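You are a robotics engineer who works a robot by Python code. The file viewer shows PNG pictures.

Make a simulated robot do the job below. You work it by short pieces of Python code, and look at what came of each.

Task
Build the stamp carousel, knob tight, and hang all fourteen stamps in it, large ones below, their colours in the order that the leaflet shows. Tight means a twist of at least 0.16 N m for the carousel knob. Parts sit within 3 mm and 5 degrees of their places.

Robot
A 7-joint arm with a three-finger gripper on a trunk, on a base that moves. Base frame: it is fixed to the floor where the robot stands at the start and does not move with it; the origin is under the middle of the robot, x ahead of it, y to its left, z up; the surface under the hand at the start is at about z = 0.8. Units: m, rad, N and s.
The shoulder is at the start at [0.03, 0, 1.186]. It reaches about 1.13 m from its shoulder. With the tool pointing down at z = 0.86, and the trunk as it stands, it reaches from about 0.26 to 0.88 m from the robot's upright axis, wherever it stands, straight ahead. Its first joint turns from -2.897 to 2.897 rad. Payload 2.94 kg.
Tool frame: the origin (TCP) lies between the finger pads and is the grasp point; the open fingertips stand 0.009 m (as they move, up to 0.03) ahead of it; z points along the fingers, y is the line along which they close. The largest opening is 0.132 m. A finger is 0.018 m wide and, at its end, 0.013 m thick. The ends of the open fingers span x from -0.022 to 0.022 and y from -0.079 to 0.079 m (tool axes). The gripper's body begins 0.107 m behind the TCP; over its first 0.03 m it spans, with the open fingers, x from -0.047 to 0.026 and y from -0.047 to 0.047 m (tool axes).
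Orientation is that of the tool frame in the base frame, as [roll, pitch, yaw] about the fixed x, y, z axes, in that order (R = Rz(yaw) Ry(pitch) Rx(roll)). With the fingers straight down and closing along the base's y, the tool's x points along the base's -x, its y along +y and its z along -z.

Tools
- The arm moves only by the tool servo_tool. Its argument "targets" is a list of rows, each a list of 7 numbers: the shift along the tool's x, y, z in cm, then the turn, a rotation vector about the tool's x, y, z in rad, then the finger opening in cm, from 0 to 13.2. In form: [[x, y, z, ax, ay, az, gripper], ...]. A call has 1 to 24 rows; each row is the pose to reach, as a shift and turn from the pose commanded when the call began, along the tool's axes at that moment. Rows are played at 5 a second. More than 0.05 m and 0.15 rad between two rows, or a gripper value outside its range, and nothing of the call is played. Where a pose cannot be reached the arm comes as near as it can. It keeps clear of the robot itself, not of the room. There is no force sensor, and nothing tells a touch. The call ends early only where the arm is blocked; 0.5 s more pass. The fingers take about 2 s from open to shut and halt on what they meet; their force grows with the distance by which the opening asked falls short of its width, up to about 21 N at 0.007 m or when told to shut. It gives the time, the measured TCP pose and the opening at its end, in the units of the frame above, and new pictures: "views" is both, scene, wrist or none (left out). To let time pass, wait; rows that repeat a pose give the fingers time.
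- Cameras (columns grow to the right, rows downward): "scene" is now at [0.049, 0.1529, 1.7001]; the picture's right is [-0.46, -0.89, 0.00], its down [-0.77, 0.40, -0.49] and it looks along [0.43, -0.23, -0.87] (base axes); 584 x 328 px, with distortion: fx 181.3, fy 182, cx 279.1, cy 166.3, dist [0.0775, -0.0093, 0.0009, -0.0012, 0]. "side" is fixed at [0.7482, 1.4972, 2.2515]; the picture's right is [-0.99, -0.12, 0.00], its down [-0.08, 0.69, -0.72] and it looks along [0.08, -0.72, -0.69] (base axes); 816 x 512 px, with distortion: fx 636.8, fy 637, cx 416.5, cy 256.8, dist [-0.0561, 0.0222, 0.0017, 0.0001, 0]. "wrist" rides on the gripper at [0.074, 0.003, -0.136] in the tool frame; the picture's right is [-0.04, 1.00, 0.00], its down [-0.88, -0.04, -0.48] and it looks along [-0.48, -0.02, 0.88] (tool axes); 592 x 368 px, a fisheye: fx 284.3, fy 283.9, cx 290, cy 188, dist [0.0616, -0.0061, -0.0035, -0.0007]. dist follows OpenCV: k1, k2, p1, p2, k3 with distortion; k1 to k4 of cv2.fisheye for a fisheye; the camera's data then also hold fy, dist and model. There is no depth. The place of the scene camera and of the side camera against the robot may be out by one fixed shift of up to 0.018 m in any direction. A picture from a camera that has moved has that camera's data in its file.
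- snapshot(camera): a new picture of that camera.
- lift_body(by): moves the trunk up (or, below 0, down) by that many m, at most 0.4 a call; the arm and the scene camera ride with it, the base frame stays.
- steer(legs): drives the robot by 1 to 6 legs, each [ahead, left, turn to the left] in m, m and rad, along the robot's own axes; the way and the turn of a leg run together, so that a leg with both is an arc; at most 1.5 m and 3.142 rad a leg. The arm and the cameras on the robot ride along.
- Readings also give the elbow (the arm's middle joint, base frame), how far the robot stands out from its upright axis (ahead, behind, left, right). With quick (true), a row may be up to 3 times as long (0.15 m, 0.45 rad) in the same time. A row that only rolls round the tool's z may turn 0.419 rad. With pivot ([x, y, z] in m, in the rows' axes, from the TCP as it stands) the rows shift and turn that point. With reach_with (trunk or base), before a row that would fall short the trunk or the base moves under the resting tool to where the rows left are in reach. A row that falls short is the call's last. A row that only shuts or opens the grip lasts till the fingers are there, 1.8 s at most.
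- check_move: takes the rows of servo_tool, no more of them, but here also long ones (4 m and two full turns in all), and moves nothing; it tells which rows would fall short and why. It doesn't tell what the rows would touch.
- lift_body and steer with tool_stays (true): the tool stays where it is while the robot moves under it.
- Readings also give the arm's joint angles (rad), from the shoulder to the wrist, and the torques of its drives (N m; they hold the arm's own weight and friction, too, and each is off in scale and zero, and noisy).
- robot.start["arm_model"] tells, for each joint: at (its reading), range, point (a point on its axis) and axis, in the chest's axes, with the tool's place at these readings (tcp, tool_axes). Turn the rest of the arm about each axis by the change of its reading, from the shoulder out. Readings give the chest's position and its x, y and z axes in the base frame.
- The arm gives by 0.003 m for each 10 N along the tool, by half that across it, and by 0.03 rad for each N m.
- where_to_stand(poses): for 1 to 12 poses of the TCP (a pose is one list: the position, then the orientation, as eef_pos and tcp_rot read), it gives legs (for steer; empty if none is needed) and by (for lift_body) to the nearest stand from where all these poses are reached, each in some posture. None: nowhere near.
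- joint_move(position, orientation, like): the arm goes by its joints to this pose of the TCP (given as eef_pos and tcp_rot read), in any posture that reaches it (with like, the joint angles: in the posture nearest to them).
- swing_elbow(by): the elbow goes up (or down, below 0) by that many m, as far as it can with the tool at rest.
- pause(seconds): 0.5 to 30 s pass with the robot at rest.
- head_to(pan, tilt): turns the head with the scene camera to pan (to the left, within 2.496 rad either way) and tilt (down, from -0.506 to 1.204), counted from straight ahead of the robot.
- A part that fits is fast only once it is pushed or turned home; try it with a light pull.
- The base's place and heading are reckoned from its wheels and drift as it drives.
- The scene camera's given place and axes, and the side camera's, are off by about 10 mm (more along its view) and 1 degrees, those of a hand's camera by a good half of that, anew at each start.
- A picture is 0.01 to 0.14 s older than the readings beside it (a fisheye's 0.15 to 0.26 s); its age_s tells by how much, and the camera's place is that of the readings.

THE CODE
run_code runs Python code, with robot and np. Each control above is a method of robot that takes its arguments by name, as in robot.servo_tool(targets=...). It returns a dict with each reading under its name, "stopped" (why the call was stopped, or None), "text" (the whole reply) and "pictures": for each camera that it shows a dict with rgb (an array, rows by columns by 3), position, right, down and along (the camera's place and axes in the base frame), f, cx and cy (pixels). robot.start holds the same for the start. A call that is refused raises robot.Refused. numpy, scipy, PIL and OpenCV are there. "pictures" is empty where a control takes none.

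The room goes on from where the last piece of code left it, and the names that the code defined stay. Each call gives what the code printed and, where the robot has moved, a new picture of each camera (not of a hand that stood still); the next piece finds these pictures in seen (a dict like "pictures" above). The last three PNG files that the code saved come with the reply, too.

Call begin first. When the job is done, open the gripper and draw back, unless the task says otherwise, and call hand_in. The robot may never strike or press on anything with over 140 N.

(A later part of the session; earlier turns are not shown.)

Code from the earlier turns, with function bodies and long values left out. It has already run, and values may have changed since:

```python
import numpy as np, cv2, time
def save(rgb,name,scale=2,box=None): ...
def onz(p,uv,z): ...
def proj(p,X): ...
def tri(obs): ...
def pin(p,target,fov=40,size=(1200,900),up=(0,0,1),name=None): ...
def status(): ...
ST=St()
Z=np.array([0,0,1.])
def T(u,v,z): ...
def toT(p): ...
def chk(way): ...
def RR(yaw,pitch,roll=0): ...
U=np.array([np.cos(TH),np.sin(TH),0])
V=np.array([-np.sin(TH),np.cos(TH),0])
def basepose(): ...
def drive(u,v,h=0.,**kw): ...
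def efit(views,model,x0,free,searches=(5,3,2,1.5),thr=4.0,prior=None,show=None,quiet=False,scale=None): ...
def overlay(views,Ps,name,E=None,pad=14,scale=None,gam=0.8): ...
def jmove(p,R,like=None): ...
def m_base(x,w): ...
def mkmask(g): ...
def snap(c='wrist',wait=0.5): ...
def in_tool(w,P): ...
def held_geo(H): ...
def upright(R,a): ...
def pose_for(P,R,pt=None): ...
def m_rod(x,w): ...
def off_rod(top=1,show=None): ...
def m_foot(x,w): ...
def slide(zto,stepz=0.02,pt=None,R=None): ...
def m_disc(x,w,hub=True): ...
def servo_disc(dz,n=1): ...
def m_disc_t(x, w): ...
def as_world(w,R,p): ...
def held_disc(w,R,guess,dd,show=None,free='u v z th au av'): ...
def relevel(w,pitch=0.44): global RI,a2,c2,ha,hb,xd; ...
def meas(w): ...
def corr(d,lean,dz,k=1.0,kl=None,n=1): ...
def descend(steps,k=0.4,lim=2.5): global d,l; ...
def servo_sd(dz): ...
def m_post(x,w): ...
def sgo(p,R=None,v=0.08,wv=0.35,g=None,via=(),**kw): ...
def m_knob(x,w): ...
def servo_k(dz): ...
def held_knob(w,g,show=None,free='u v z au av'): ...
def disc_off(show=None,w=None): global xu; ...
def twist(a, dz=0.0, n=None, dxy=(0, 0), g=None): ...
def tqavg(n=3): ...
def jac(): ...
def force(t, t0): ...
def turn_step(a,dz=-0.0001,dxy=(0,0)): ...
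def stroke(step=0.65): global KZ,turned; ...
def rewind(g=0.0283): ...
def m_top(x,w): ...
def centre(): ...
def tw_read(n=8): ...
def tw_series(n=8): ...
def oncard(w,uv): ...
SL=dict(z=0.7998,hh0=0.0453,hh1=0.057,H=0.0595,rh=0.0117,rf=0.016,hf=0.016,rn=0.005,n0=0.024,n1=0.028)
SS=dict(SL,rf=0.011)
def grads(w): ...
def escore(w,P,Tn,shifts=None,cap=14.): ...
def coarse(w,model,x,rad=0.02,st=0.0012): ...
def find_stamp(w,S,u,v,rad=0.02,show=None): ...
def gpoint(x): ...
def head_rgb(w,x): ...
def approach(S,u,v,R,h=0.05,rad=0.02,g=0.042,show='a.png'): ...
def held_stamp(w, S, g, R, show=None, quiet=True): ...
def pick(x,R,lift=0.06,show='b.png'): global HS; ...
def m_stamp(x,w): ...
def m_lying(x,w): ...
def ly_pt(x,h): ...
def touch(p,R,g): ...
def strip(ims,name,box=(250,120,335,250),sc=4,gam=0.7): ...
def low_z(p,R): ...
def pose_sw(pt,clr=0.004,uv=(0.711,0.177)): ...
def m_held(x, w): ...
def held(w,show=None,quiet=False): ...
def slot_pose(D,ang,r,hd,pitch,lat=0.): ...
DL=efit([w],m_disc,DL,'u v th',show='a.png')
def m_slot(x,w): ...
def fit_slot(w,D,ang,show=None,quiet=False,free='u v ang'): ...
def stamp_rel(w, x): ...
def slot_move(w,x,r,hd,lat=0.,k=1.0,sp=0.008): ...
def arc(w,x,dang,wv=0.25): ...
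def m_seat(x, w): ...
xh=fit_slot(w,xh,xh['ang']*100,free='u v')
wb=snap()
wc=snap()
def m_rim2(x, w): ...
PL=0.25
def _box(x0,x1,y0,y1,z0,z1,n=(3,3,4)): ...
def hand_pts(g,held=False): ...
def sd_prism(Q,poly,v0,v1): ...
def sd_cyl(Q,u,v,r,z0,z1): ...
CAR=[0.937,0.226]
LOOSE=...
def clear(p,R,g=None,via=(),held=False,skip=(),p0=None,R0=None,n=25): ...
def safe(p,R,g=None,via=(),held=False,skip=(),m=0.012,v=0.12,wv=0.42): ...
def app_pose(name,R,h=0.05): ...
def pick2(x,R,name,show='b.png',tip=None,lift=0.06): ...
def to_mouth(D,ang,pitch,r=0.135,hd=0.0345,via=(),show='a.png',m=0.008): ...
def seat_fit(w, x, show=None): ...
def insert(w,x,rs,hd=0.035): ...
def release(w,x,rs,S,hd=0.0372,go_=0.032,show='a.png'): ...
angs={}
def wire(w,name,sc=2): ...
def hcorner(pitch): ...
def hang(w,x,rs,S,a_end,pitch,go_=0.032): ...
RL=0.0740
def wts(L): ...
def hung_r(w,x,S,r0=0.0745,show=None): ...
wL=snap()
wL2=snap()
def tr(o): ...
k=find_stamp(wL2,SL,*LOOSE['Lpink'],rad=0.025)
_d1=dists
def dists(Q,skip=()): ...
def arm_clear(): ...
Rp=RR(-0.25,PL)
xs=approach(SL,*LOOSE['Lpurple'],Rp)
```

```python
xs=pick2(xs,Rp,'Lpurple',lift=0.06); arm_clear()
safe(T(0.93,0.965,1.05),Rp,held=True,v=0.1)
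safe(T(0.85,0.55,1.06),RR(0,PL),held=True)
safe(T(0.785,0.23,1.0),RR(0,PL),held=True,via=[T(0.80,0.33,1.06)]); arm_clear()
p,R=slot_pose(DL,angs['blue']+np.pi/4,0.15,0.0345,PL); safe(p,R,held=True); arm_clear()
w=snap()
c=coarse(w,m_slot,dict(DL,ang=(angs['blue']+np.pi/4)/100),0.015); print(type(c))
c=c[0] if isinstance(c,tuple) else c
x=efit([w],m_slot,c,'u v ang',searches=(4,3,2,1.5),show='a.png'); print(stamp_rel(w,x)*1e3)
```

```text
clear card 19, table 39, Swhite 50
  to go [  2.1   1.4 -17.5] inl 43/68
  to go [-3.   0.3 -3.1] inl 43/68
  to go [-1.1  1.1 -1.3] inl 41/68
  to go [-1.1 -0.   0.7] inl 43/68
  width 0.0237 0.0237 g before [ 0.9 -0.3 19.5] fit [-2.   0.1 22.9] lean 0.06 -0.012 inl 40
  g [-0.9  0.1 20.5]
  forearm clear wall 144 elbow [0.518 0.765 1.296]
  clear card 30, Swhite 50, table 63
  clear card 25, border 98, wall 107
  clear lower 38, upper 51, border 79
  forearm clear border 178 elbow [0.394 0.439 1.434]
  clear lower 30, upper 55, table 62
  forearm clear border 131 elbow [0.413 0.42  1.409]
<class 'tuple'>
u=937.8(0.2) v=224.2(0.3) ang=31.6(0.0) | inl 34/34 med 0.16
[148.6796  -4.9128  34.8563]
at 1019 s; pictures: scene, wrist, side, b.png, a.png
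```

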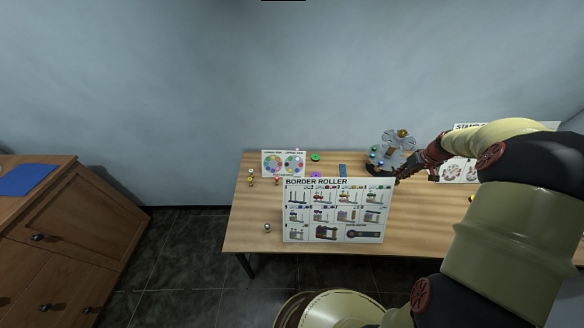

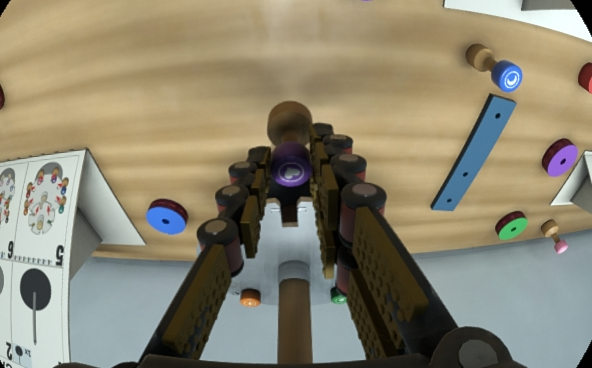

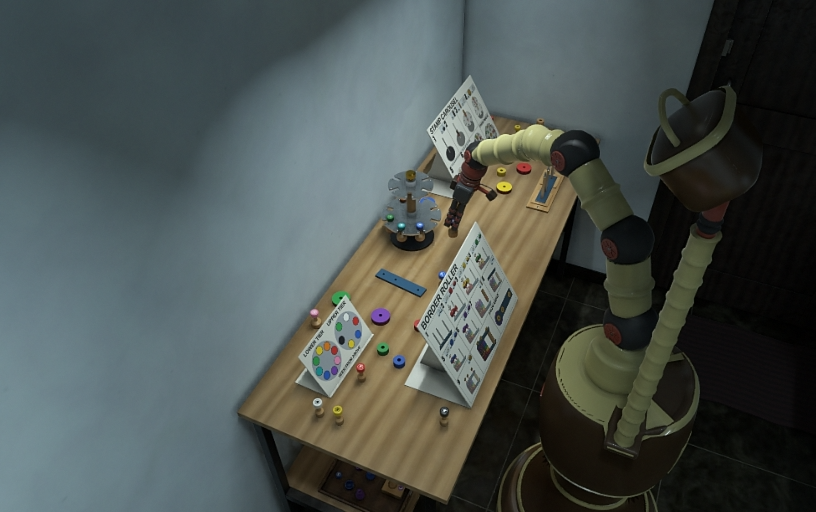

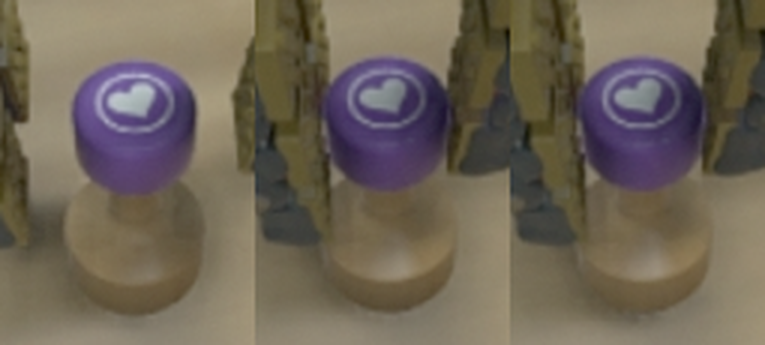

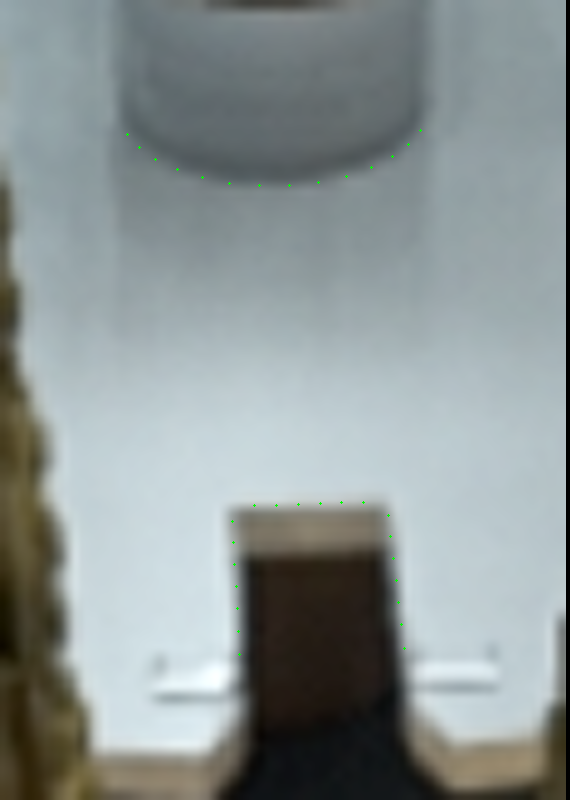

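```python
DL.update(u=x['u'],v=x['v']); CAR[:]=[x['u'],x['v']]
w,x=to_mouth(DL,x['ang']*100,PL,show=None)
angs['purple']=hang(w,x,RL,SL,np.radians(135),PL); arm_clear()
safe(T(0.84,0.40,1.06),RR(-0.3,PL),m=0.005,via=[T(0.83,0.33,1.02)])
Rk=RR(0,PL)
for hd_,pt in ((0,0.25),(0.3,0.25),(-0.3,0.25),(0,0.15)):
    R_=RR(hd_,pt); print(hd_,pt,[(k,round(d*1e3)) for k,d in clear(app_pose('Lpink',R_,0),R_,g=0.04,p0=app_pose('Lpink',R_,0.15),R0=R_,skip=['Lpink','table'],n=16)[:2]])
```

```text
clear lower 15, upper 51, table 61
u=935.8(0.9) v=222.5(0.2) z=897.0(0.7) ang=31.6(0.0) | inl 34/34 med 0.05
  rel [136.3  -0.4  35.4] ang 181.0
  corner h 39.1
  mouth [114.9   0.1  34.5] inl 30 ang 181.3
  seat [76.3  1.6 34.4] inl 41/54 disc 936.7 223.4 897.6 w 0.0237
  seat [76.9  0.3 33.7] inl 47/54 disc 936.6 222.9 898.3 w 0.0237
  seat [75.4  0.5 35.6] inl 45/54 disc 936.4 223.2 896.5 w 0.0237
  seat [74.2  1.4 37. ] inl 46/54 disc 937.2 222.9 898.0 w 0.0237
  hung r 73.6 ang 133.9  disc 937.3 223.0 inl 45/54 stamp 16/36
  hung r 76.1 ang 136.2  disc 937.3 222.8 inl 49/54 stamp 17/36
  forearm clear border 154 elbow [0.442 0.481 1.414]
  clear upper 29, lower 37, border 50
0 0.25 [('card', 19), ('wall', 21)]
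0.3 0.25 [('card', 13), ('wall', 23)]
-0.3 0.25 [('wall', 12), ('card', 13)]
0 0.15 [('wall', 18), ('card', 32)]
at 1039 s; pictures: scene, wrist, side, b.png, a.png
```

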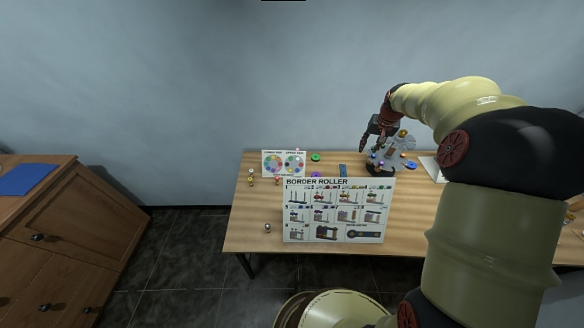

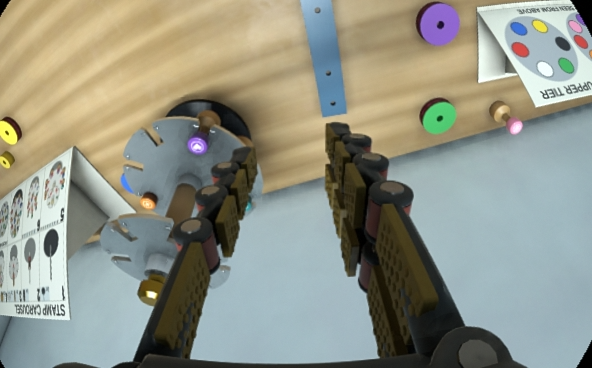

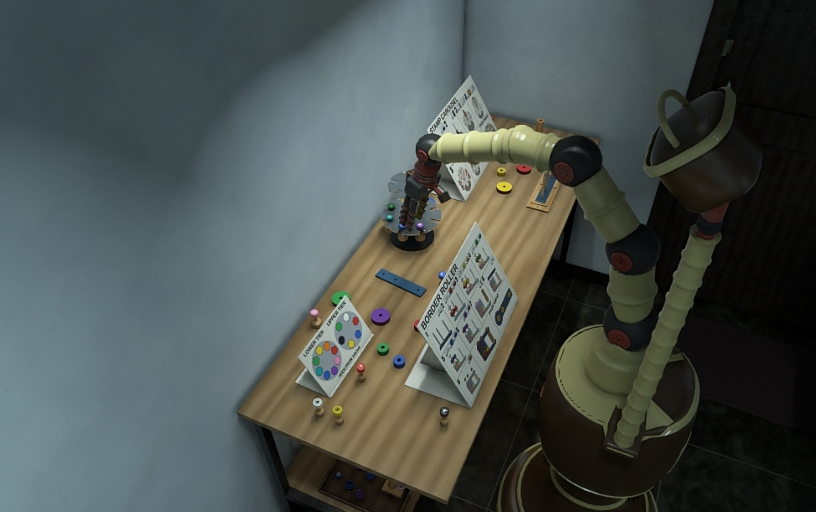

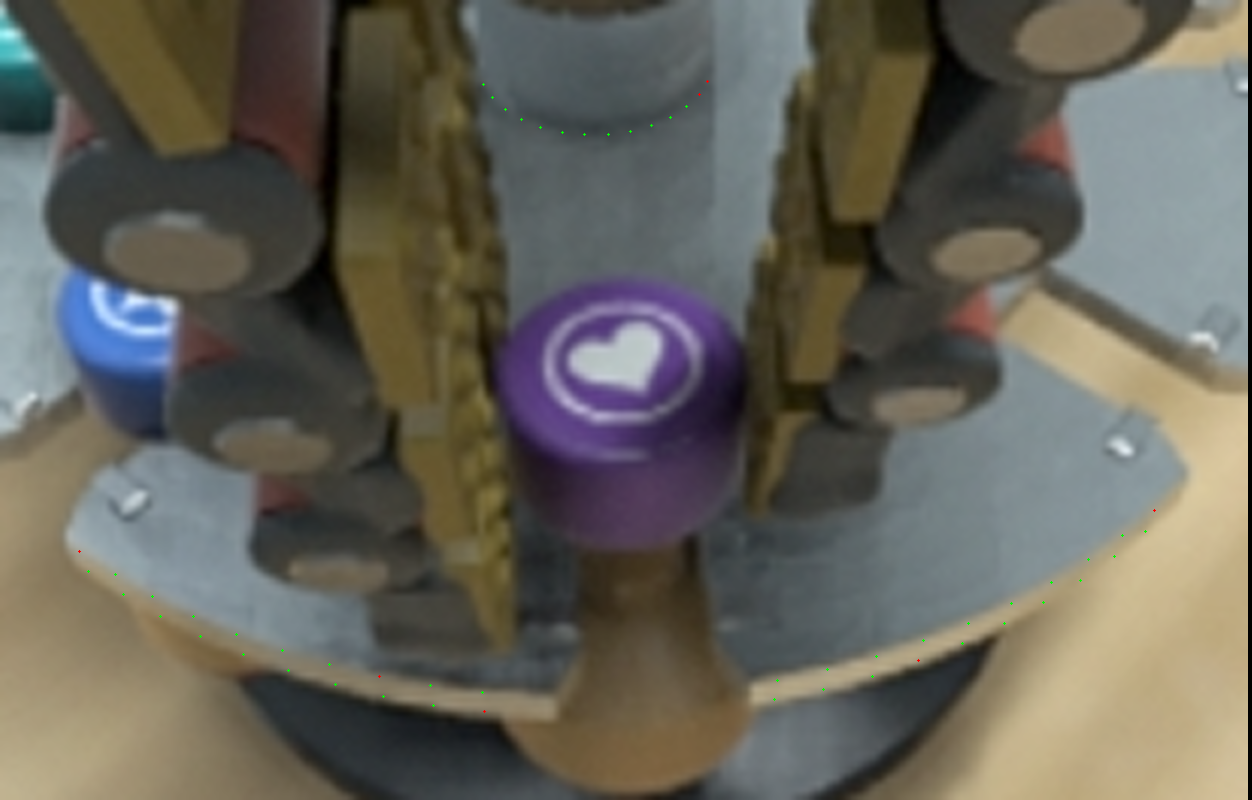

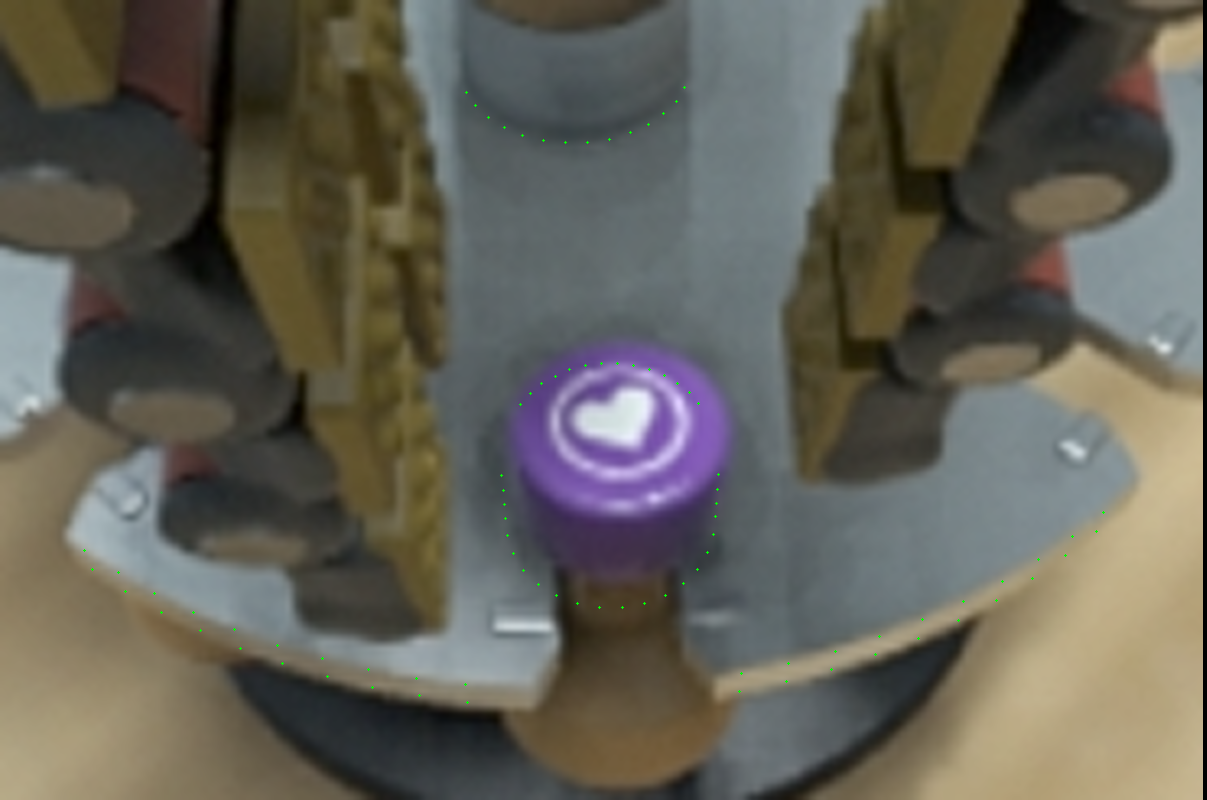

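```python
def ring_fit(w,u,v,z,rad=0.005,rr=None):
    g=w['rgb'].astype(np.float32).min(2); t=np.linspace(0,2*np.pi,40,endpoint=False); E=np.cos(t)[:,None]*U+np.sin(t)[:,None]*V
    def sc(C,r):
        out=[]
        for q in (r,r+0.0016,r-0.0012):
            P=(C[:,None,:]+q*E[None]).reshape(-1,3); px=proj(w,P).astype(np.float32).reshape(len(C),-1,2)
            out.append(cv2.remap(g,px[...,0],px[...,1],cv2.INTER_CUBIC))
        return np.abs(np.mean(out[0]-0.7*out[1]-0.3*out[2],1))
    c=np.array([u,v])
    for R_,st in ((rad,0.0005),(0.0006,0.0001)):
        d=np.arange(-R_,R_+1e-9,st); G=np.array(np.meshgrid(d,d)).reshape(2,-1).T+c; C=G[:,:1]*U+G[:,1:]*V+z*Z
        rs=[rr] if rr else np.arange(0.007,0.0086,0.0002); S=np.array([sc(C,r) for r in rs]); i,j=np.unravel_index(S.argmax(),S.shape); c=G[j]
    return c,rs[i],S[i,j]
def hung_r(w,x,S,r0=0.0745,show=None):
    xd=efit([w],m_rim2,x,'u v',searches=(2.5,2,1.5),quiet=True); t=xd['ang']*100
    c,rr,sc=ring_fit(w,xd['u']+r0*np.cos(t),xd['v']+r0*np.sin(t),xd['z']-S['hh0']+S['H'])
    s=dict(S,u=c[0],v=c[1],z=xd['z']-S['hh0'],foot=0); d=np.array([s['u']-xd['u'],s['v']-xd['v']])
    if show: overlay([w],[np.vstack([m_stamp(s,w)[0],m_rim2(xd,w)[0]])],show)
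    print('  hung r %.1f ang %.1f  disc %.1f %.1f inl %d/%d ring %.1f score %.0f'%(np.linalg.norm(d)*1e3,np.degrees(np.arctan2(d[1],d[0]))%360,xd['u']*1e3,xd['v']*1e3,xd['_n'],xd['_N'],rr*1e3,sc))
    return xd,s
for k in (wb,wc): hung_r(k,xh,SL)   # the orange pictures, as a check
safe(T(1.0,0.69,1.06),Rk,g=0.04); safe(app_pose('Lpink',Rk,0.05),Rk,v=0.07,via=[app_pose('Lpink',Rk,0.13)]); arm_clear()
xs=approach(SL,*LOOSE['Lpink'],Rk,g=0.04)
```

```text
hung r 75.9 ang 136.0  disc 938.2 225.9 inl 45/54 ring 7.0 score 54
  hung r 75.7 ang 136.0  disc 936.7 226.5 inl 47/54 ring 7.0 score 67
  clear wall 43, card 67, upper 90
  clear wall 21, Lpink 29, card 37
  forearm clear wall 60 elbow [0.558 0.63  1.308]
stamp at 1027.9 693.3 inl 47/68 foot r 15.6 rgb [140.  92.  99.]
at 1046 s; pictures: scene, wrist, side, a.png
```

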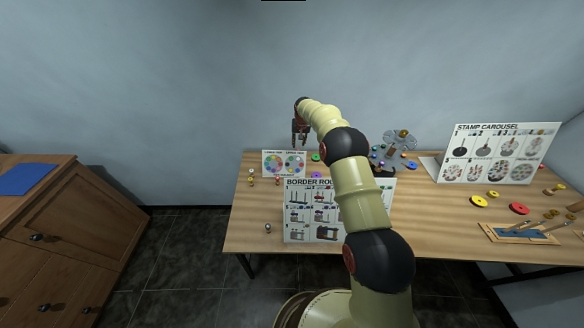

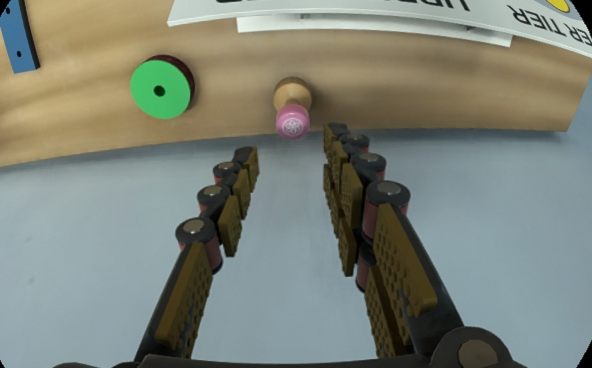

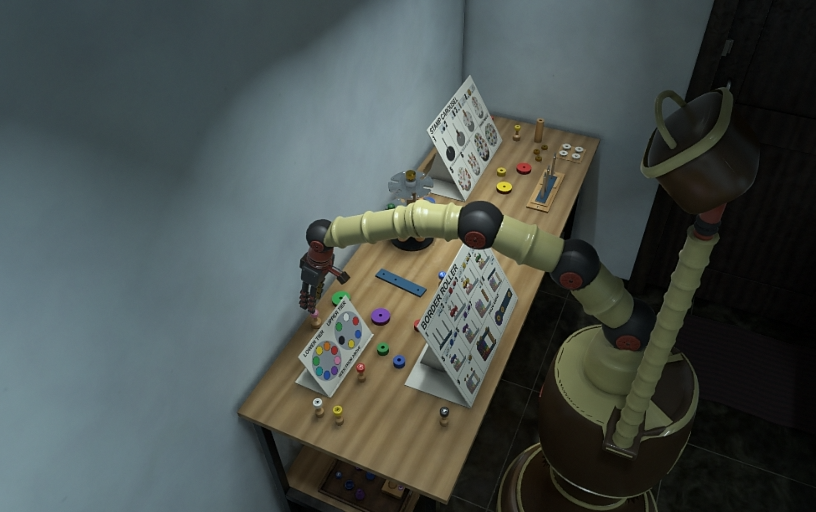

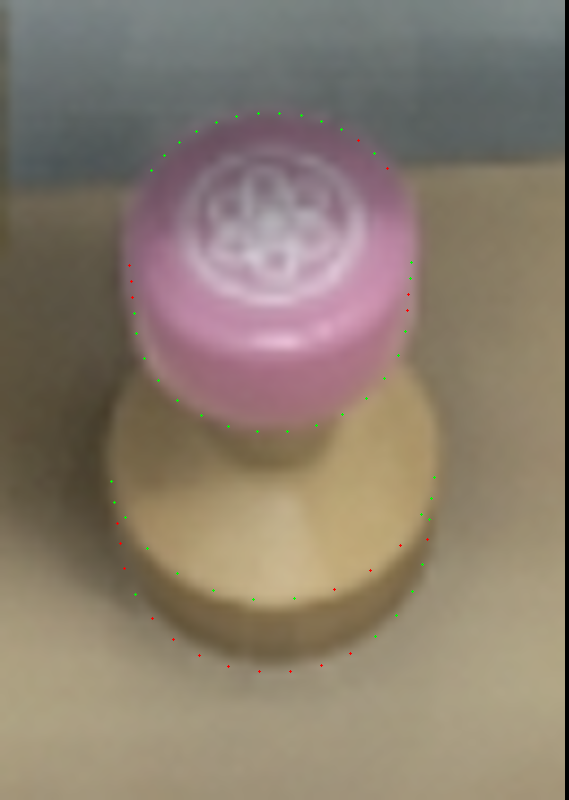

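```python
xs=pick2(xs,Rk,'Lpink',lift=0.06)
safe(T(1.015,0.69,1.05),Rk,held=True,v=0.1)
safe(T(0.85,0.52,1.06),RR(0,PL),held=True)
safe(T(0.785,0.23,1.0),RR(0,PL),held=True,via=[T(0.80,0.33,1.06)])
w,x=to_mouth(DL,np.radians(180.5),PL,via=[T(0.785,0.225,0.95)])
```

```text
clear card 20, wall 20, table 39
  to go [ -2.6   0.1 -18.6] inl 50/68
  to go [ 0.6  0.7 -0.7] inl 42/68
  width 0.024 0.024 g before [-0.4  0.7 21.4] fit [-1.1 -0.2 22.8] lean -0.007 -0.019 inl 40
  g [-0.6 -0.1 21.5]
  clear wall 21, card 40, table 63
  clear card 21, wall 27, border 98
  clear lower 35, upper 52, border 79
  clear lower 15, upper 51, table 62
u=935.1(0.9) v=221.9(0.2) z=898.2(0.7) ang=31.6(0.0) | inl 34/34 med 0.06
  rel [133.4  -4.   35.6] ang 181.2
at 1065 s; pictures: scene, wrist, side, b.png, a.png
```

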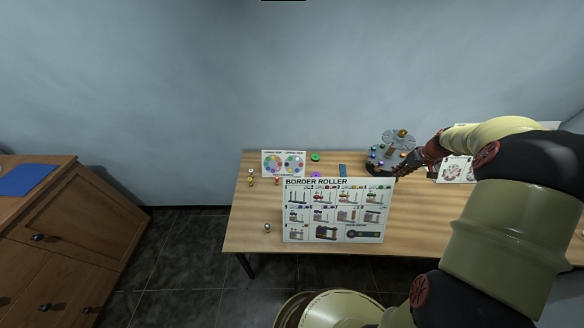

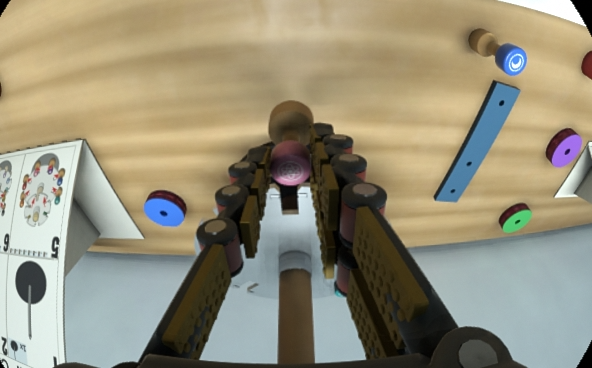

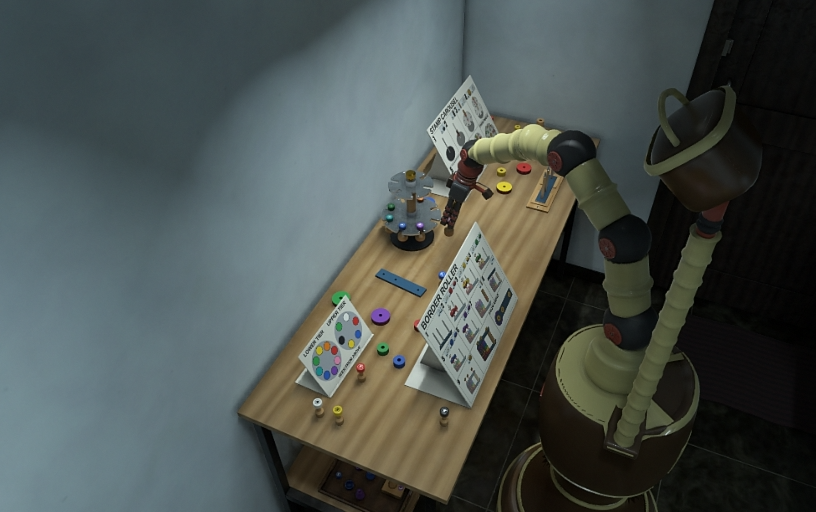

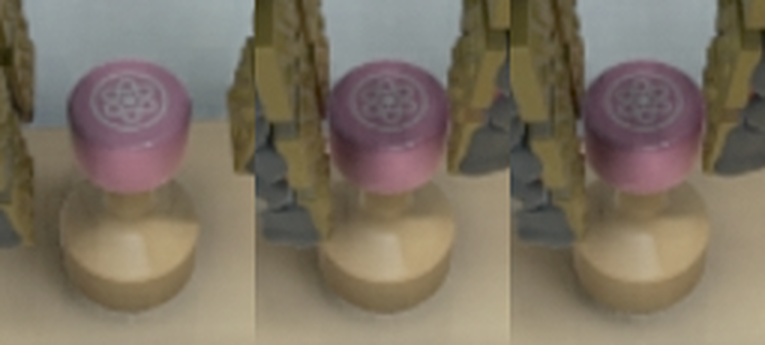

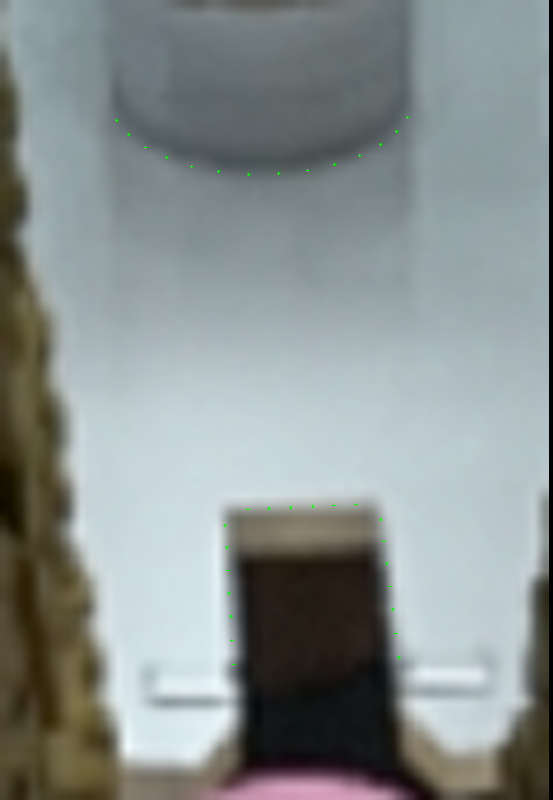

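```python
DL.update(z=0.897)
angs['pink']=hang(w,x,RL,SL,np.radians(168),PL)
safe(T(0.78,0.25,1.02),RR(0,PL),m=0.005)
safe(T(0.72,0.42,1.17),RR(0,PL),via=[T(0.76,0.26,1.16)]); arm_clear(); status()
```

```text
corner h 40.2
  mouth [116.1   0.4  35.6] inl 32 ang 181.1
  seat [77.3 -0.6 33.8] inl 44/54 disc 937.2 223.8 898.6 w 0.024
  seat [77.9  0.  34.1] inl 40/54 disc 937.1 223.0 897.3 w 0.024
  seat [74.5 -0.8 39.1] inl 41/54 disc 937.0 223.5 898.2 w 0.024
  hung r 76.2 ang 167.4  disc 937.0 223.6 inl 44/54 ring 7.0 score 25
  hung r 76.2 ang 167.3  disc 936.5 223.1 inl 49/54 ring 7.0 score 33
  clear upper 28, lower 36, border 50
  clear upper 66, border 77, lower 92
  forearm clear border 306 elbow [0.262 0.545 1.509]
t 1082.9 p [0.8155 0.1786 1.1669] err mm [ 1.2469  0.2972 -3.1   ] rot err [-0.0002  0.0011 -0.0002] w 0.0419 
 q [0.33, -0.103, 0.389, 1.578, 0.089, 1.038, -0.349] tq [2.33, -18.37, -21.87, -15.35, 0.21, -0.58, -0.01] 
 base [0.3239, 0.496, -0.293] trunk [-0.148, 0.392] elbow [0.4167, 0.4378, 1.5086]
at 1083 s; pictures: scene, wrist, side, b.png, a.png
```

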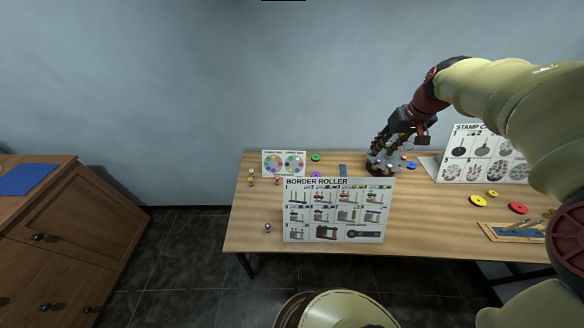

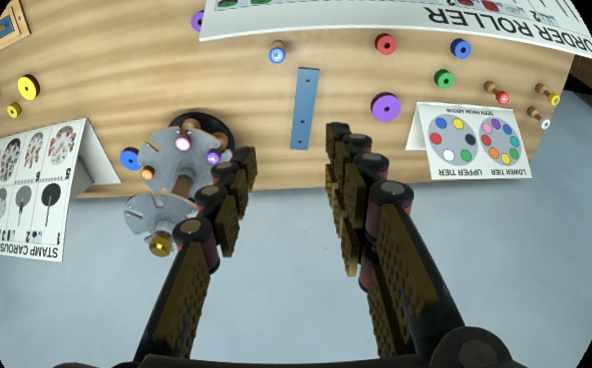

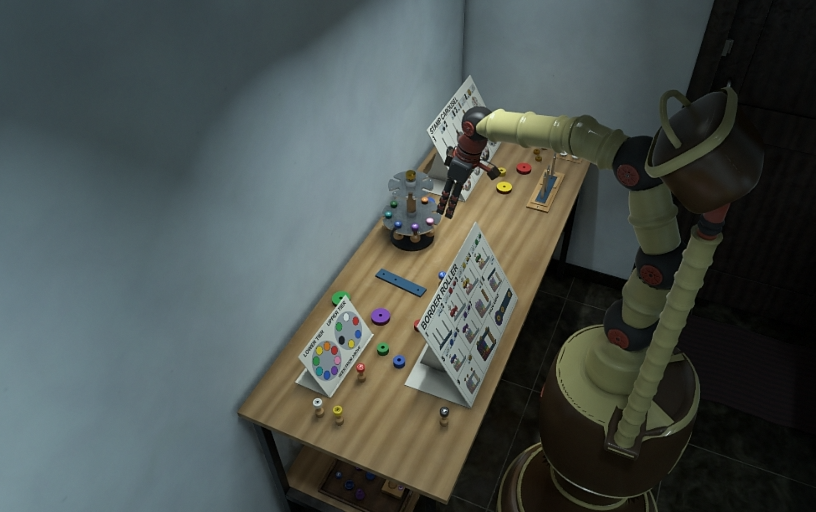

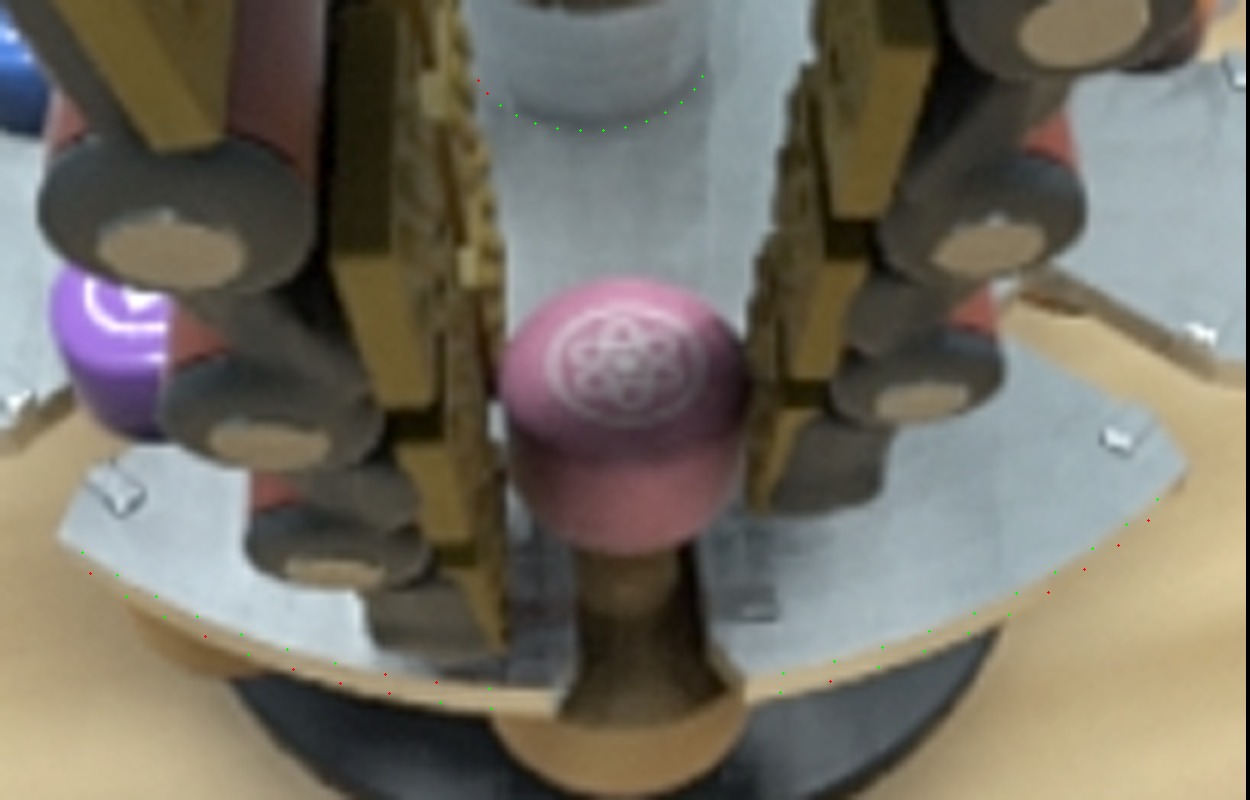

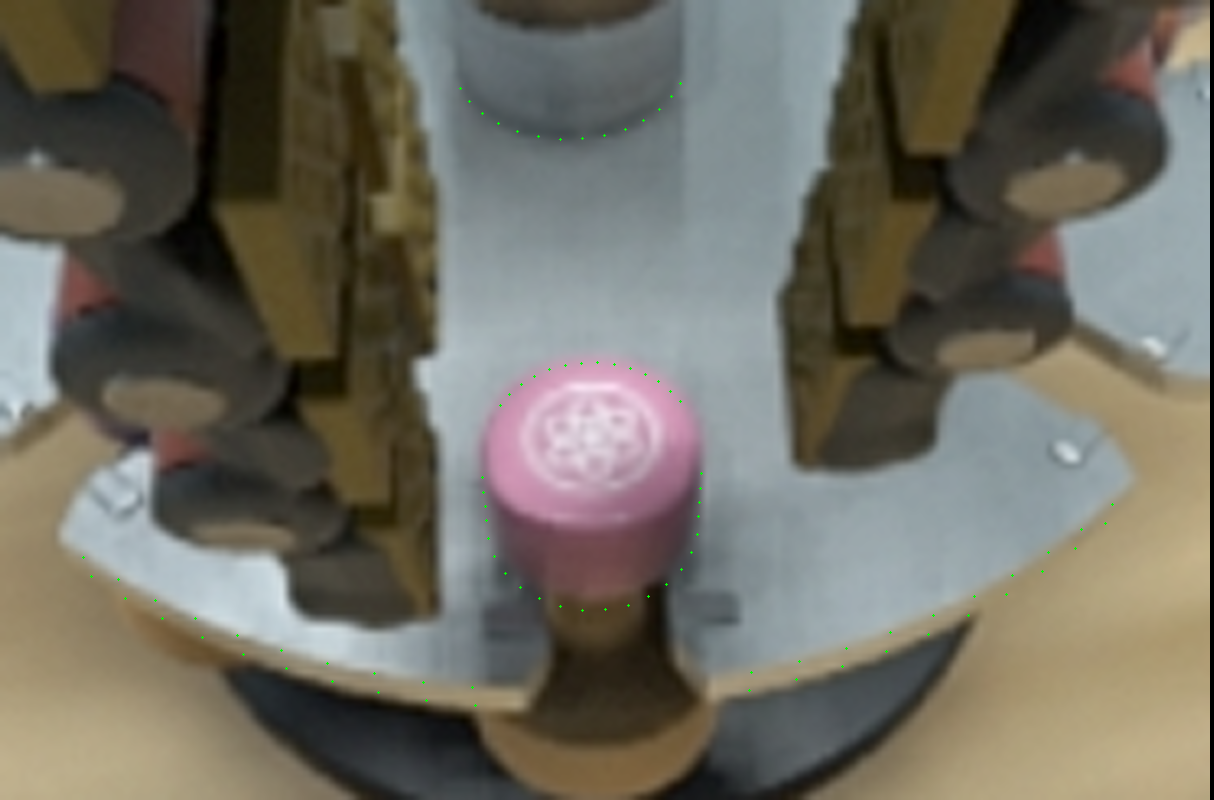

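```python
drive(0.162,-0.10,0.0)
safe(T(0.78,-0.46,1.14),RR(0,0.1)); wR1=snap(); save(wR1['rgb'],'a.png',2)
safe(T(0.88,-0.50,1.12),RR(0,0.1)); wR2=snap(); save(wR2['rgb'],'b.png',2)
```

```text
base [ 0.1561 -0.084  -0.0045] tcp [ 0.718  -0.2442  1.169 ]
  clear rwall 108, leaflet 192, jig 196
  clear rwall 68, leaflet 99, wall 155
at 1093 s; pictures: scene, wrist, side, a.png, b.png
```

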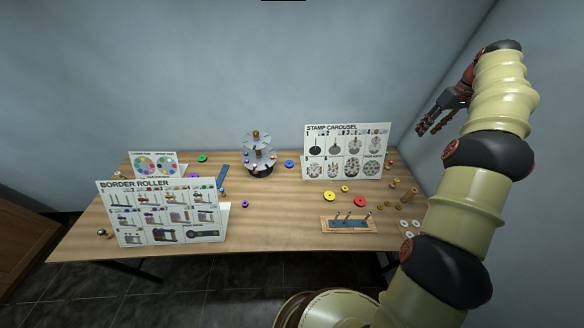

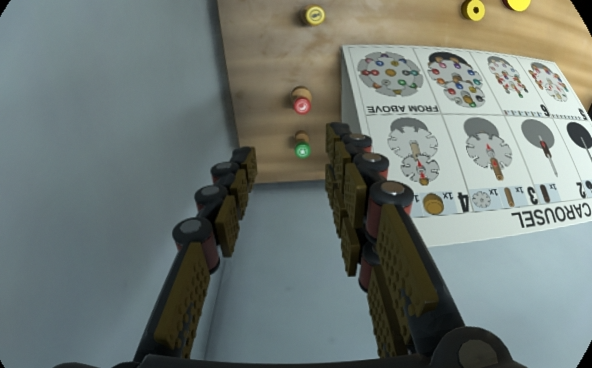

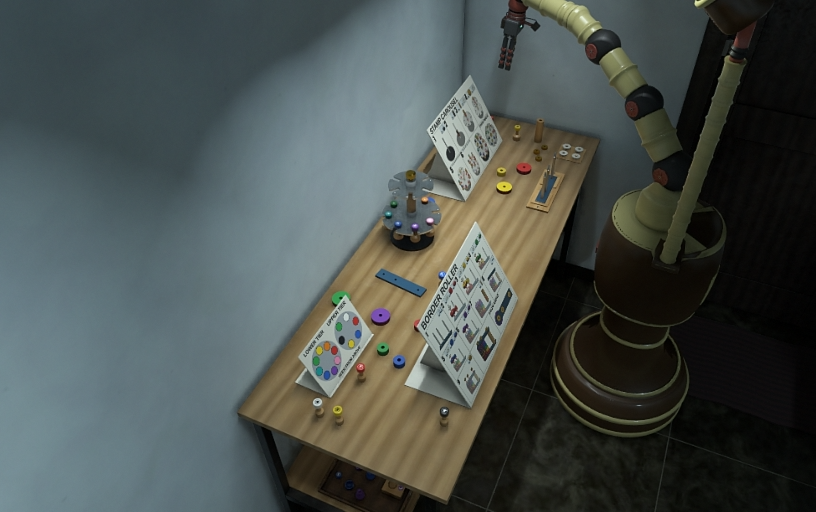

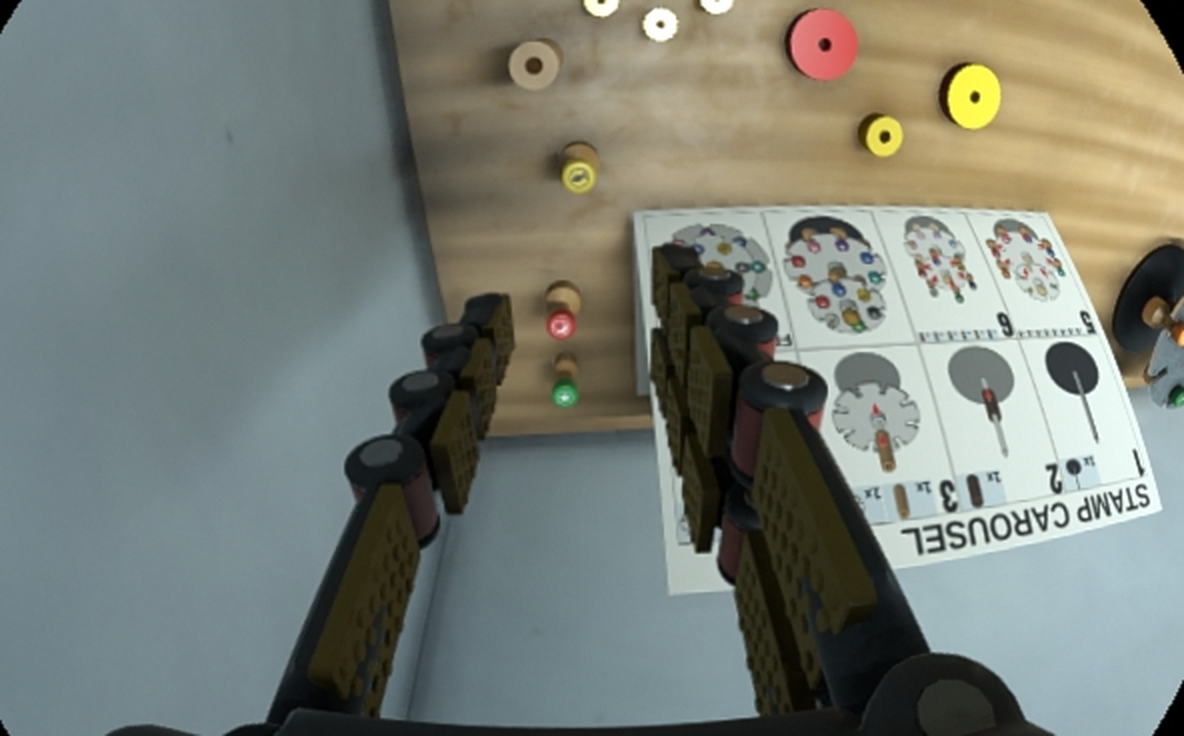

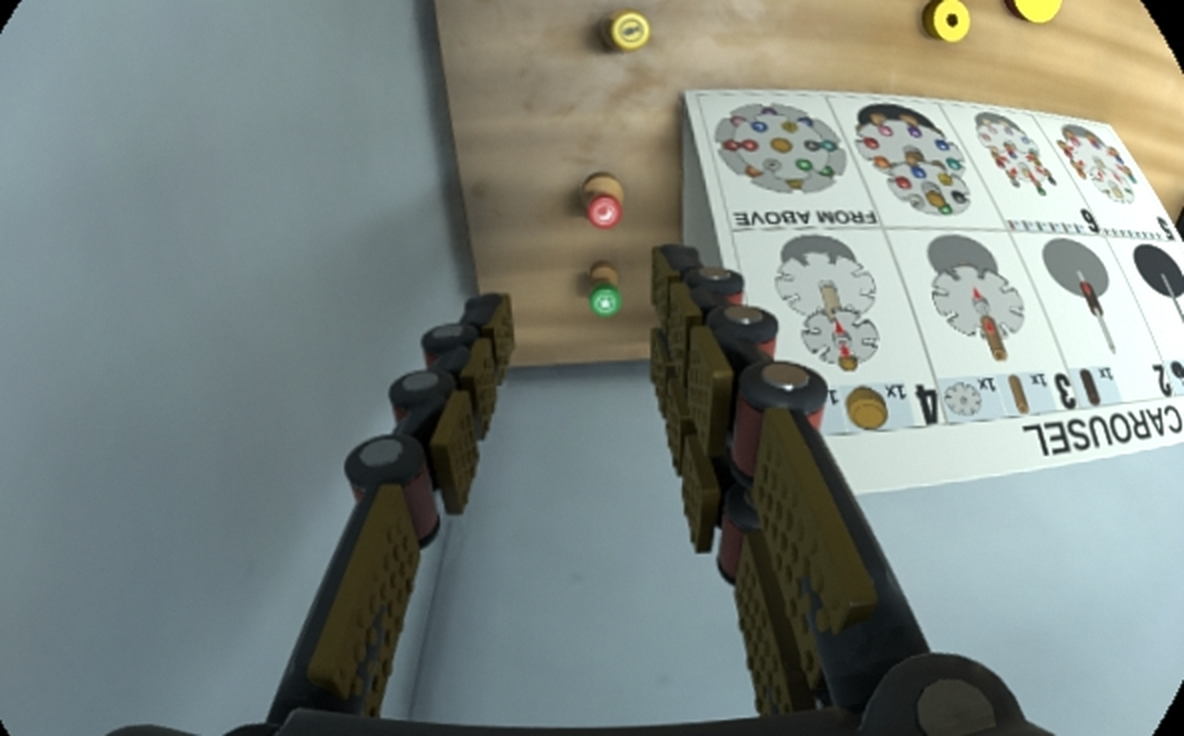

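```python
for nm,px in (('Lyellow',(579,177)),('Lred',(561,325)),('Sgreen',(565,393))):
    q=toT(onz(wR1,(px[0]/2,px[1]/2),0.8615)); S=SL if nm[0]=='L' else SS
    k=find_stamp(wR1,S,q[0],q[1],rad=0.006); k=efit([wR1,wR2],m_stamp,k,'u v rf',searches=(2,1.5),quiet=True); print(nm,q,round(k['u'],4),round(k['v'],4),k['rf'],k['_n'],k['_N']); LOOSE[nm]=(k['u'],k['v'])
print('leaflet bottom',toT(onz(wR1,(634/2,211/2),0.8005)),toT(onz(wR2,(684/2,91/2),0.8005)),toT(onz(wR1,(1047/2,212/2),0.8005)),'back',toT(onz(wR1,(638/2,395/2),0.8005)))
print('top corner at z=1.066',toT(onz(wR1,(668/2,594/2),1.066)),toT(onz(wR1,(1161/2,511/2),1.066)))
print('table right edge',[toT(onz(wR1,(a/2,b/2),0.7995)).round(3) for a,b in ((390,10),(420,190),(445,320))],'back',toT(onz(wR2,(580/2,362/2),0.7995)))
print('handle',toT(onz(wR1,(533/2,65/2),0.90)))
pin(wR2,T(0.88,-0.385,0.86),fov=22,size=(900,900),name='a.png');
```

```text
Lyellow [ 0.8049 -0.4648  0.8615] 0.8049 -0.4656 0.015210383023935457 83 136
Lred [ 0.9257 -0.4854  0.8615] 0.9275 -0.4862 0.015378802133369536 91 136
Sgreen [ 0.9942 -0.4865  0.8615] 0.9981 -0.4878 0.010348945586007654 82 136
leaflet bottom [ 0.8524 -0.4213  0.8005] [ 0.8508 -0.4213  0.8005] [0.8407 0.0012 0.8005] back [ 1.0452 -0.4172  0.8005]
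top corner at z=1.066 [ 0.9991 -0.419   1.066 ] [0.9898 0.0001 1.066 ]
table right edge [array([ 0.673, -0.603,  0.8  ]), array([ 0.823, -0.6  ,  0.8  ]), array([ 0.95 , -0.599,  0.8  ])] back [ 1.0904 -0.5105  0.7995]
handle [ 0.7221 -0.4881  0.9   ]
at 1093 s; pictures: a.png
```

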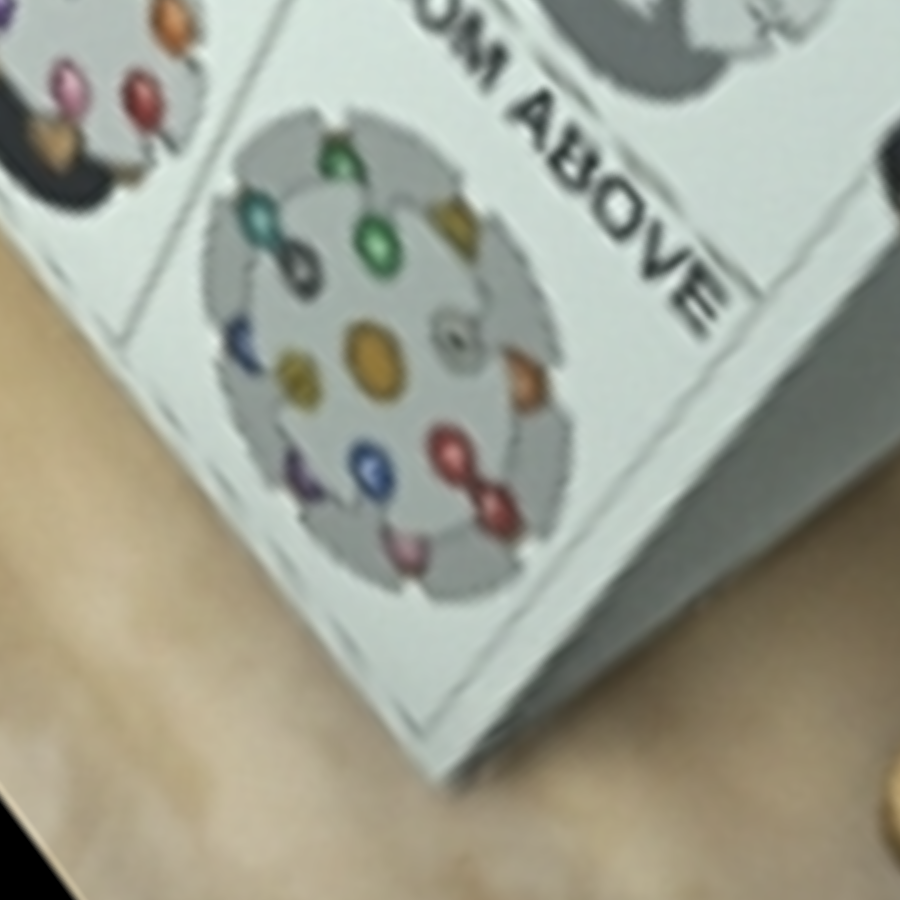

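```python
OB=dict(lf=(0.845,1.0,1.046,-0.423,0.003),rwall=-0.603,wall=1.088,handle=(0.722,-0.488),jig=(-0.30,-0.085),dv=0.015)
def dists(Q,skip=()):
    dv=OB['dv']; Qb=Q-[0,dv,0]; lf=OB['lf']
    D={'leaflet':sd_prism(Q,[(lf[0],0.8),(lf[1],1.068),(lf[2],0.8)],lf[3],lf[4]),
     'card':sd_prism(Qb,[(0.855,0.8),(0.942,0.94),(0.965,0.8)],0.650,0.898),'jig':sd_prism(Q,[(0.57,0.8),(0.57,0.955),(0.63,0.955),(0.63,0.8)],*OB['jig']),
     'wall':OB['wall']-Q[:,0],'rwall':Q[:,1]-OB['rwall'],'handle':sd_cyl(Q,*OB['handle'],0.018,0.8,0.905),'table':Q[:,2]-0.7995,'spacer':sd_cyl(Qb,0.695,0.2865,0.017,0.8,0.822),
     'lower':sd_cyl(Q,*CAR,0.098,0.8,0.913),'upper':sd_cyl(Q,*CAR,0.073,0.97,1.037),'knob':sd_cyl(Q,*CAR,0.02,0.8,1.068),
     'border':np.minimum(np.minimum(sd_prism(Qb,[(0.516,0.8),(0.670,1.067),(0.676,1.064),(0.526,0.8)],0.353,0.782),sd_prism(Qb,[(0.525,0.8),(0.64,0.995),(0.70,0.8)],0.435,0.455)),sd_prism(Qb,[(0.525,0.8),(0.64,0.995),(0.70,0.8)],0.69,0.71))}
    for k,(u,v) in LOOSE.items(): D[k]=sd_cyl(Q,u,v,0.016 if k[0]=='L' else 0.012,0.8,0.862)
    return {k:d.min() for k,d in D.items() if k not in skip}
def heads(nm,pitch,hs=(0,0.3,0.6,-0.3,-0.6,1.0,-1.0,1.57,-1.57),g=0.04):
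    for hd_ in hs:
        R_=RR(hd_,pitch); print(nm,round(hd_,2),[(k,round(d*1e3)) for k,d in clear(app_pose(nm,R_,0),R_,g=g,p0=app_pose(nm,R_,0.2),R0=R_,skip=[nm,'table'],n=16)[:3]])
heads('Lred',PL); heads('Lyellow',PL,(0,0.3,-0.3))
print(chk([(app_pose('Lred',RR(0.3,PL),0.2),RR(0.3,PL)),(app_pose('Lred',RR(0.3,PL),0),RR(0.3,PL))])['text'])
```

```text
Lred 0 [('leaflet', 22), ('Sgreen', 40), ('rwall', 65)]
Lred 0.3 [('leaflet', 19), ('rwall', 39), ('Sgreen', 43)]
Lred 0.6 [('rwall', 7), ('leaflet', 19), ('Sgreen', 34)]
Lred -0.3 [('leaflet', 14), ('Sgreen', 32), ('rwall', 73)]
Lred -0.6 [('leaflet', 6), ('Sgreen', 24), ('rwall', 80)]
Lred 1.0 [('rwall', -30), ('Sgreen', 23), ('leaflet', 24)]
Lred -1.0 [('leaflet', -1), ('Sgreen', 16), ('Lyellow', 70)]
Lred 1.57 [('rwall', -43), ('Sgreen', 20), ('leaflet', 39)]
Lred -1.57 [('leaflet', -7), ('Sgreen', 19), ('Lyellow', 66)]
Lyellow 0 [('leaflet', 40), ('handle', 40), ('rwall', 85)]
Lyellow 0.3 [('handle', 34), ('leaflet', 48), ('rwall', 59)]
Lyellow -0.3 [('handle', 30), ('leaflet', 35), ('Lred', 84)]
every row is in reach
every row is in reach
at 1093 s; pictures: scene, wrist, side
```

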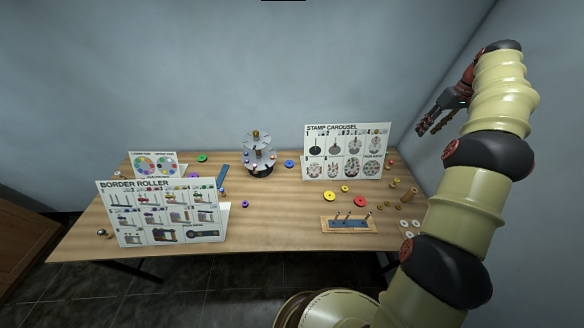

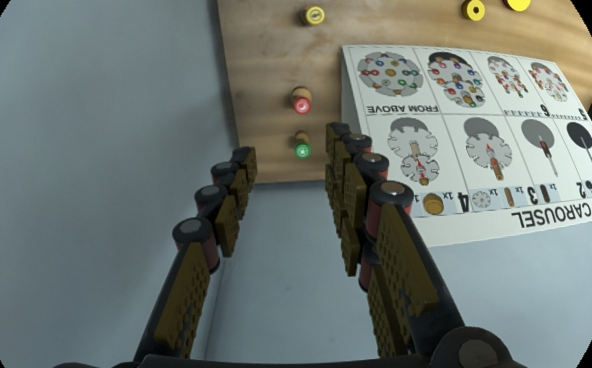

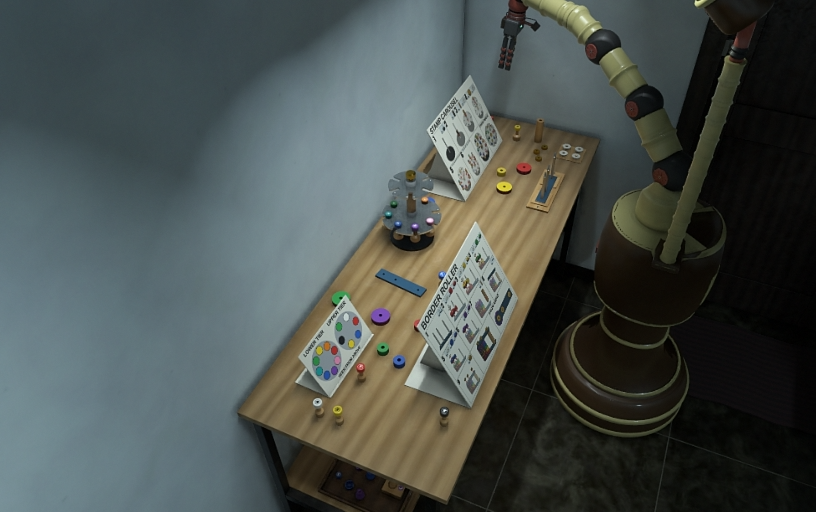

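```python
R0=RR(0.05,PL)
safe(app_pose('Lred',R0,0.05),R0,g=0.04,via=[app_pose('Lred',R0,0.16)],v=0.08); arm_clear()
xs=approach(SL,*LOOSE['Lred'],R0,g=0.04)
```

```text
clear leaflet 21, Lred 30, rwall 50
  forearm clear rwall 60 elbow [ 0.512 -0.281  1.306]
stamp at 928.9 -485.2 inl 41/68 foot r 15.9 rgb [75. 36. 25.]
at 1097 s; pictures: scene, wrist, side, a.png
```

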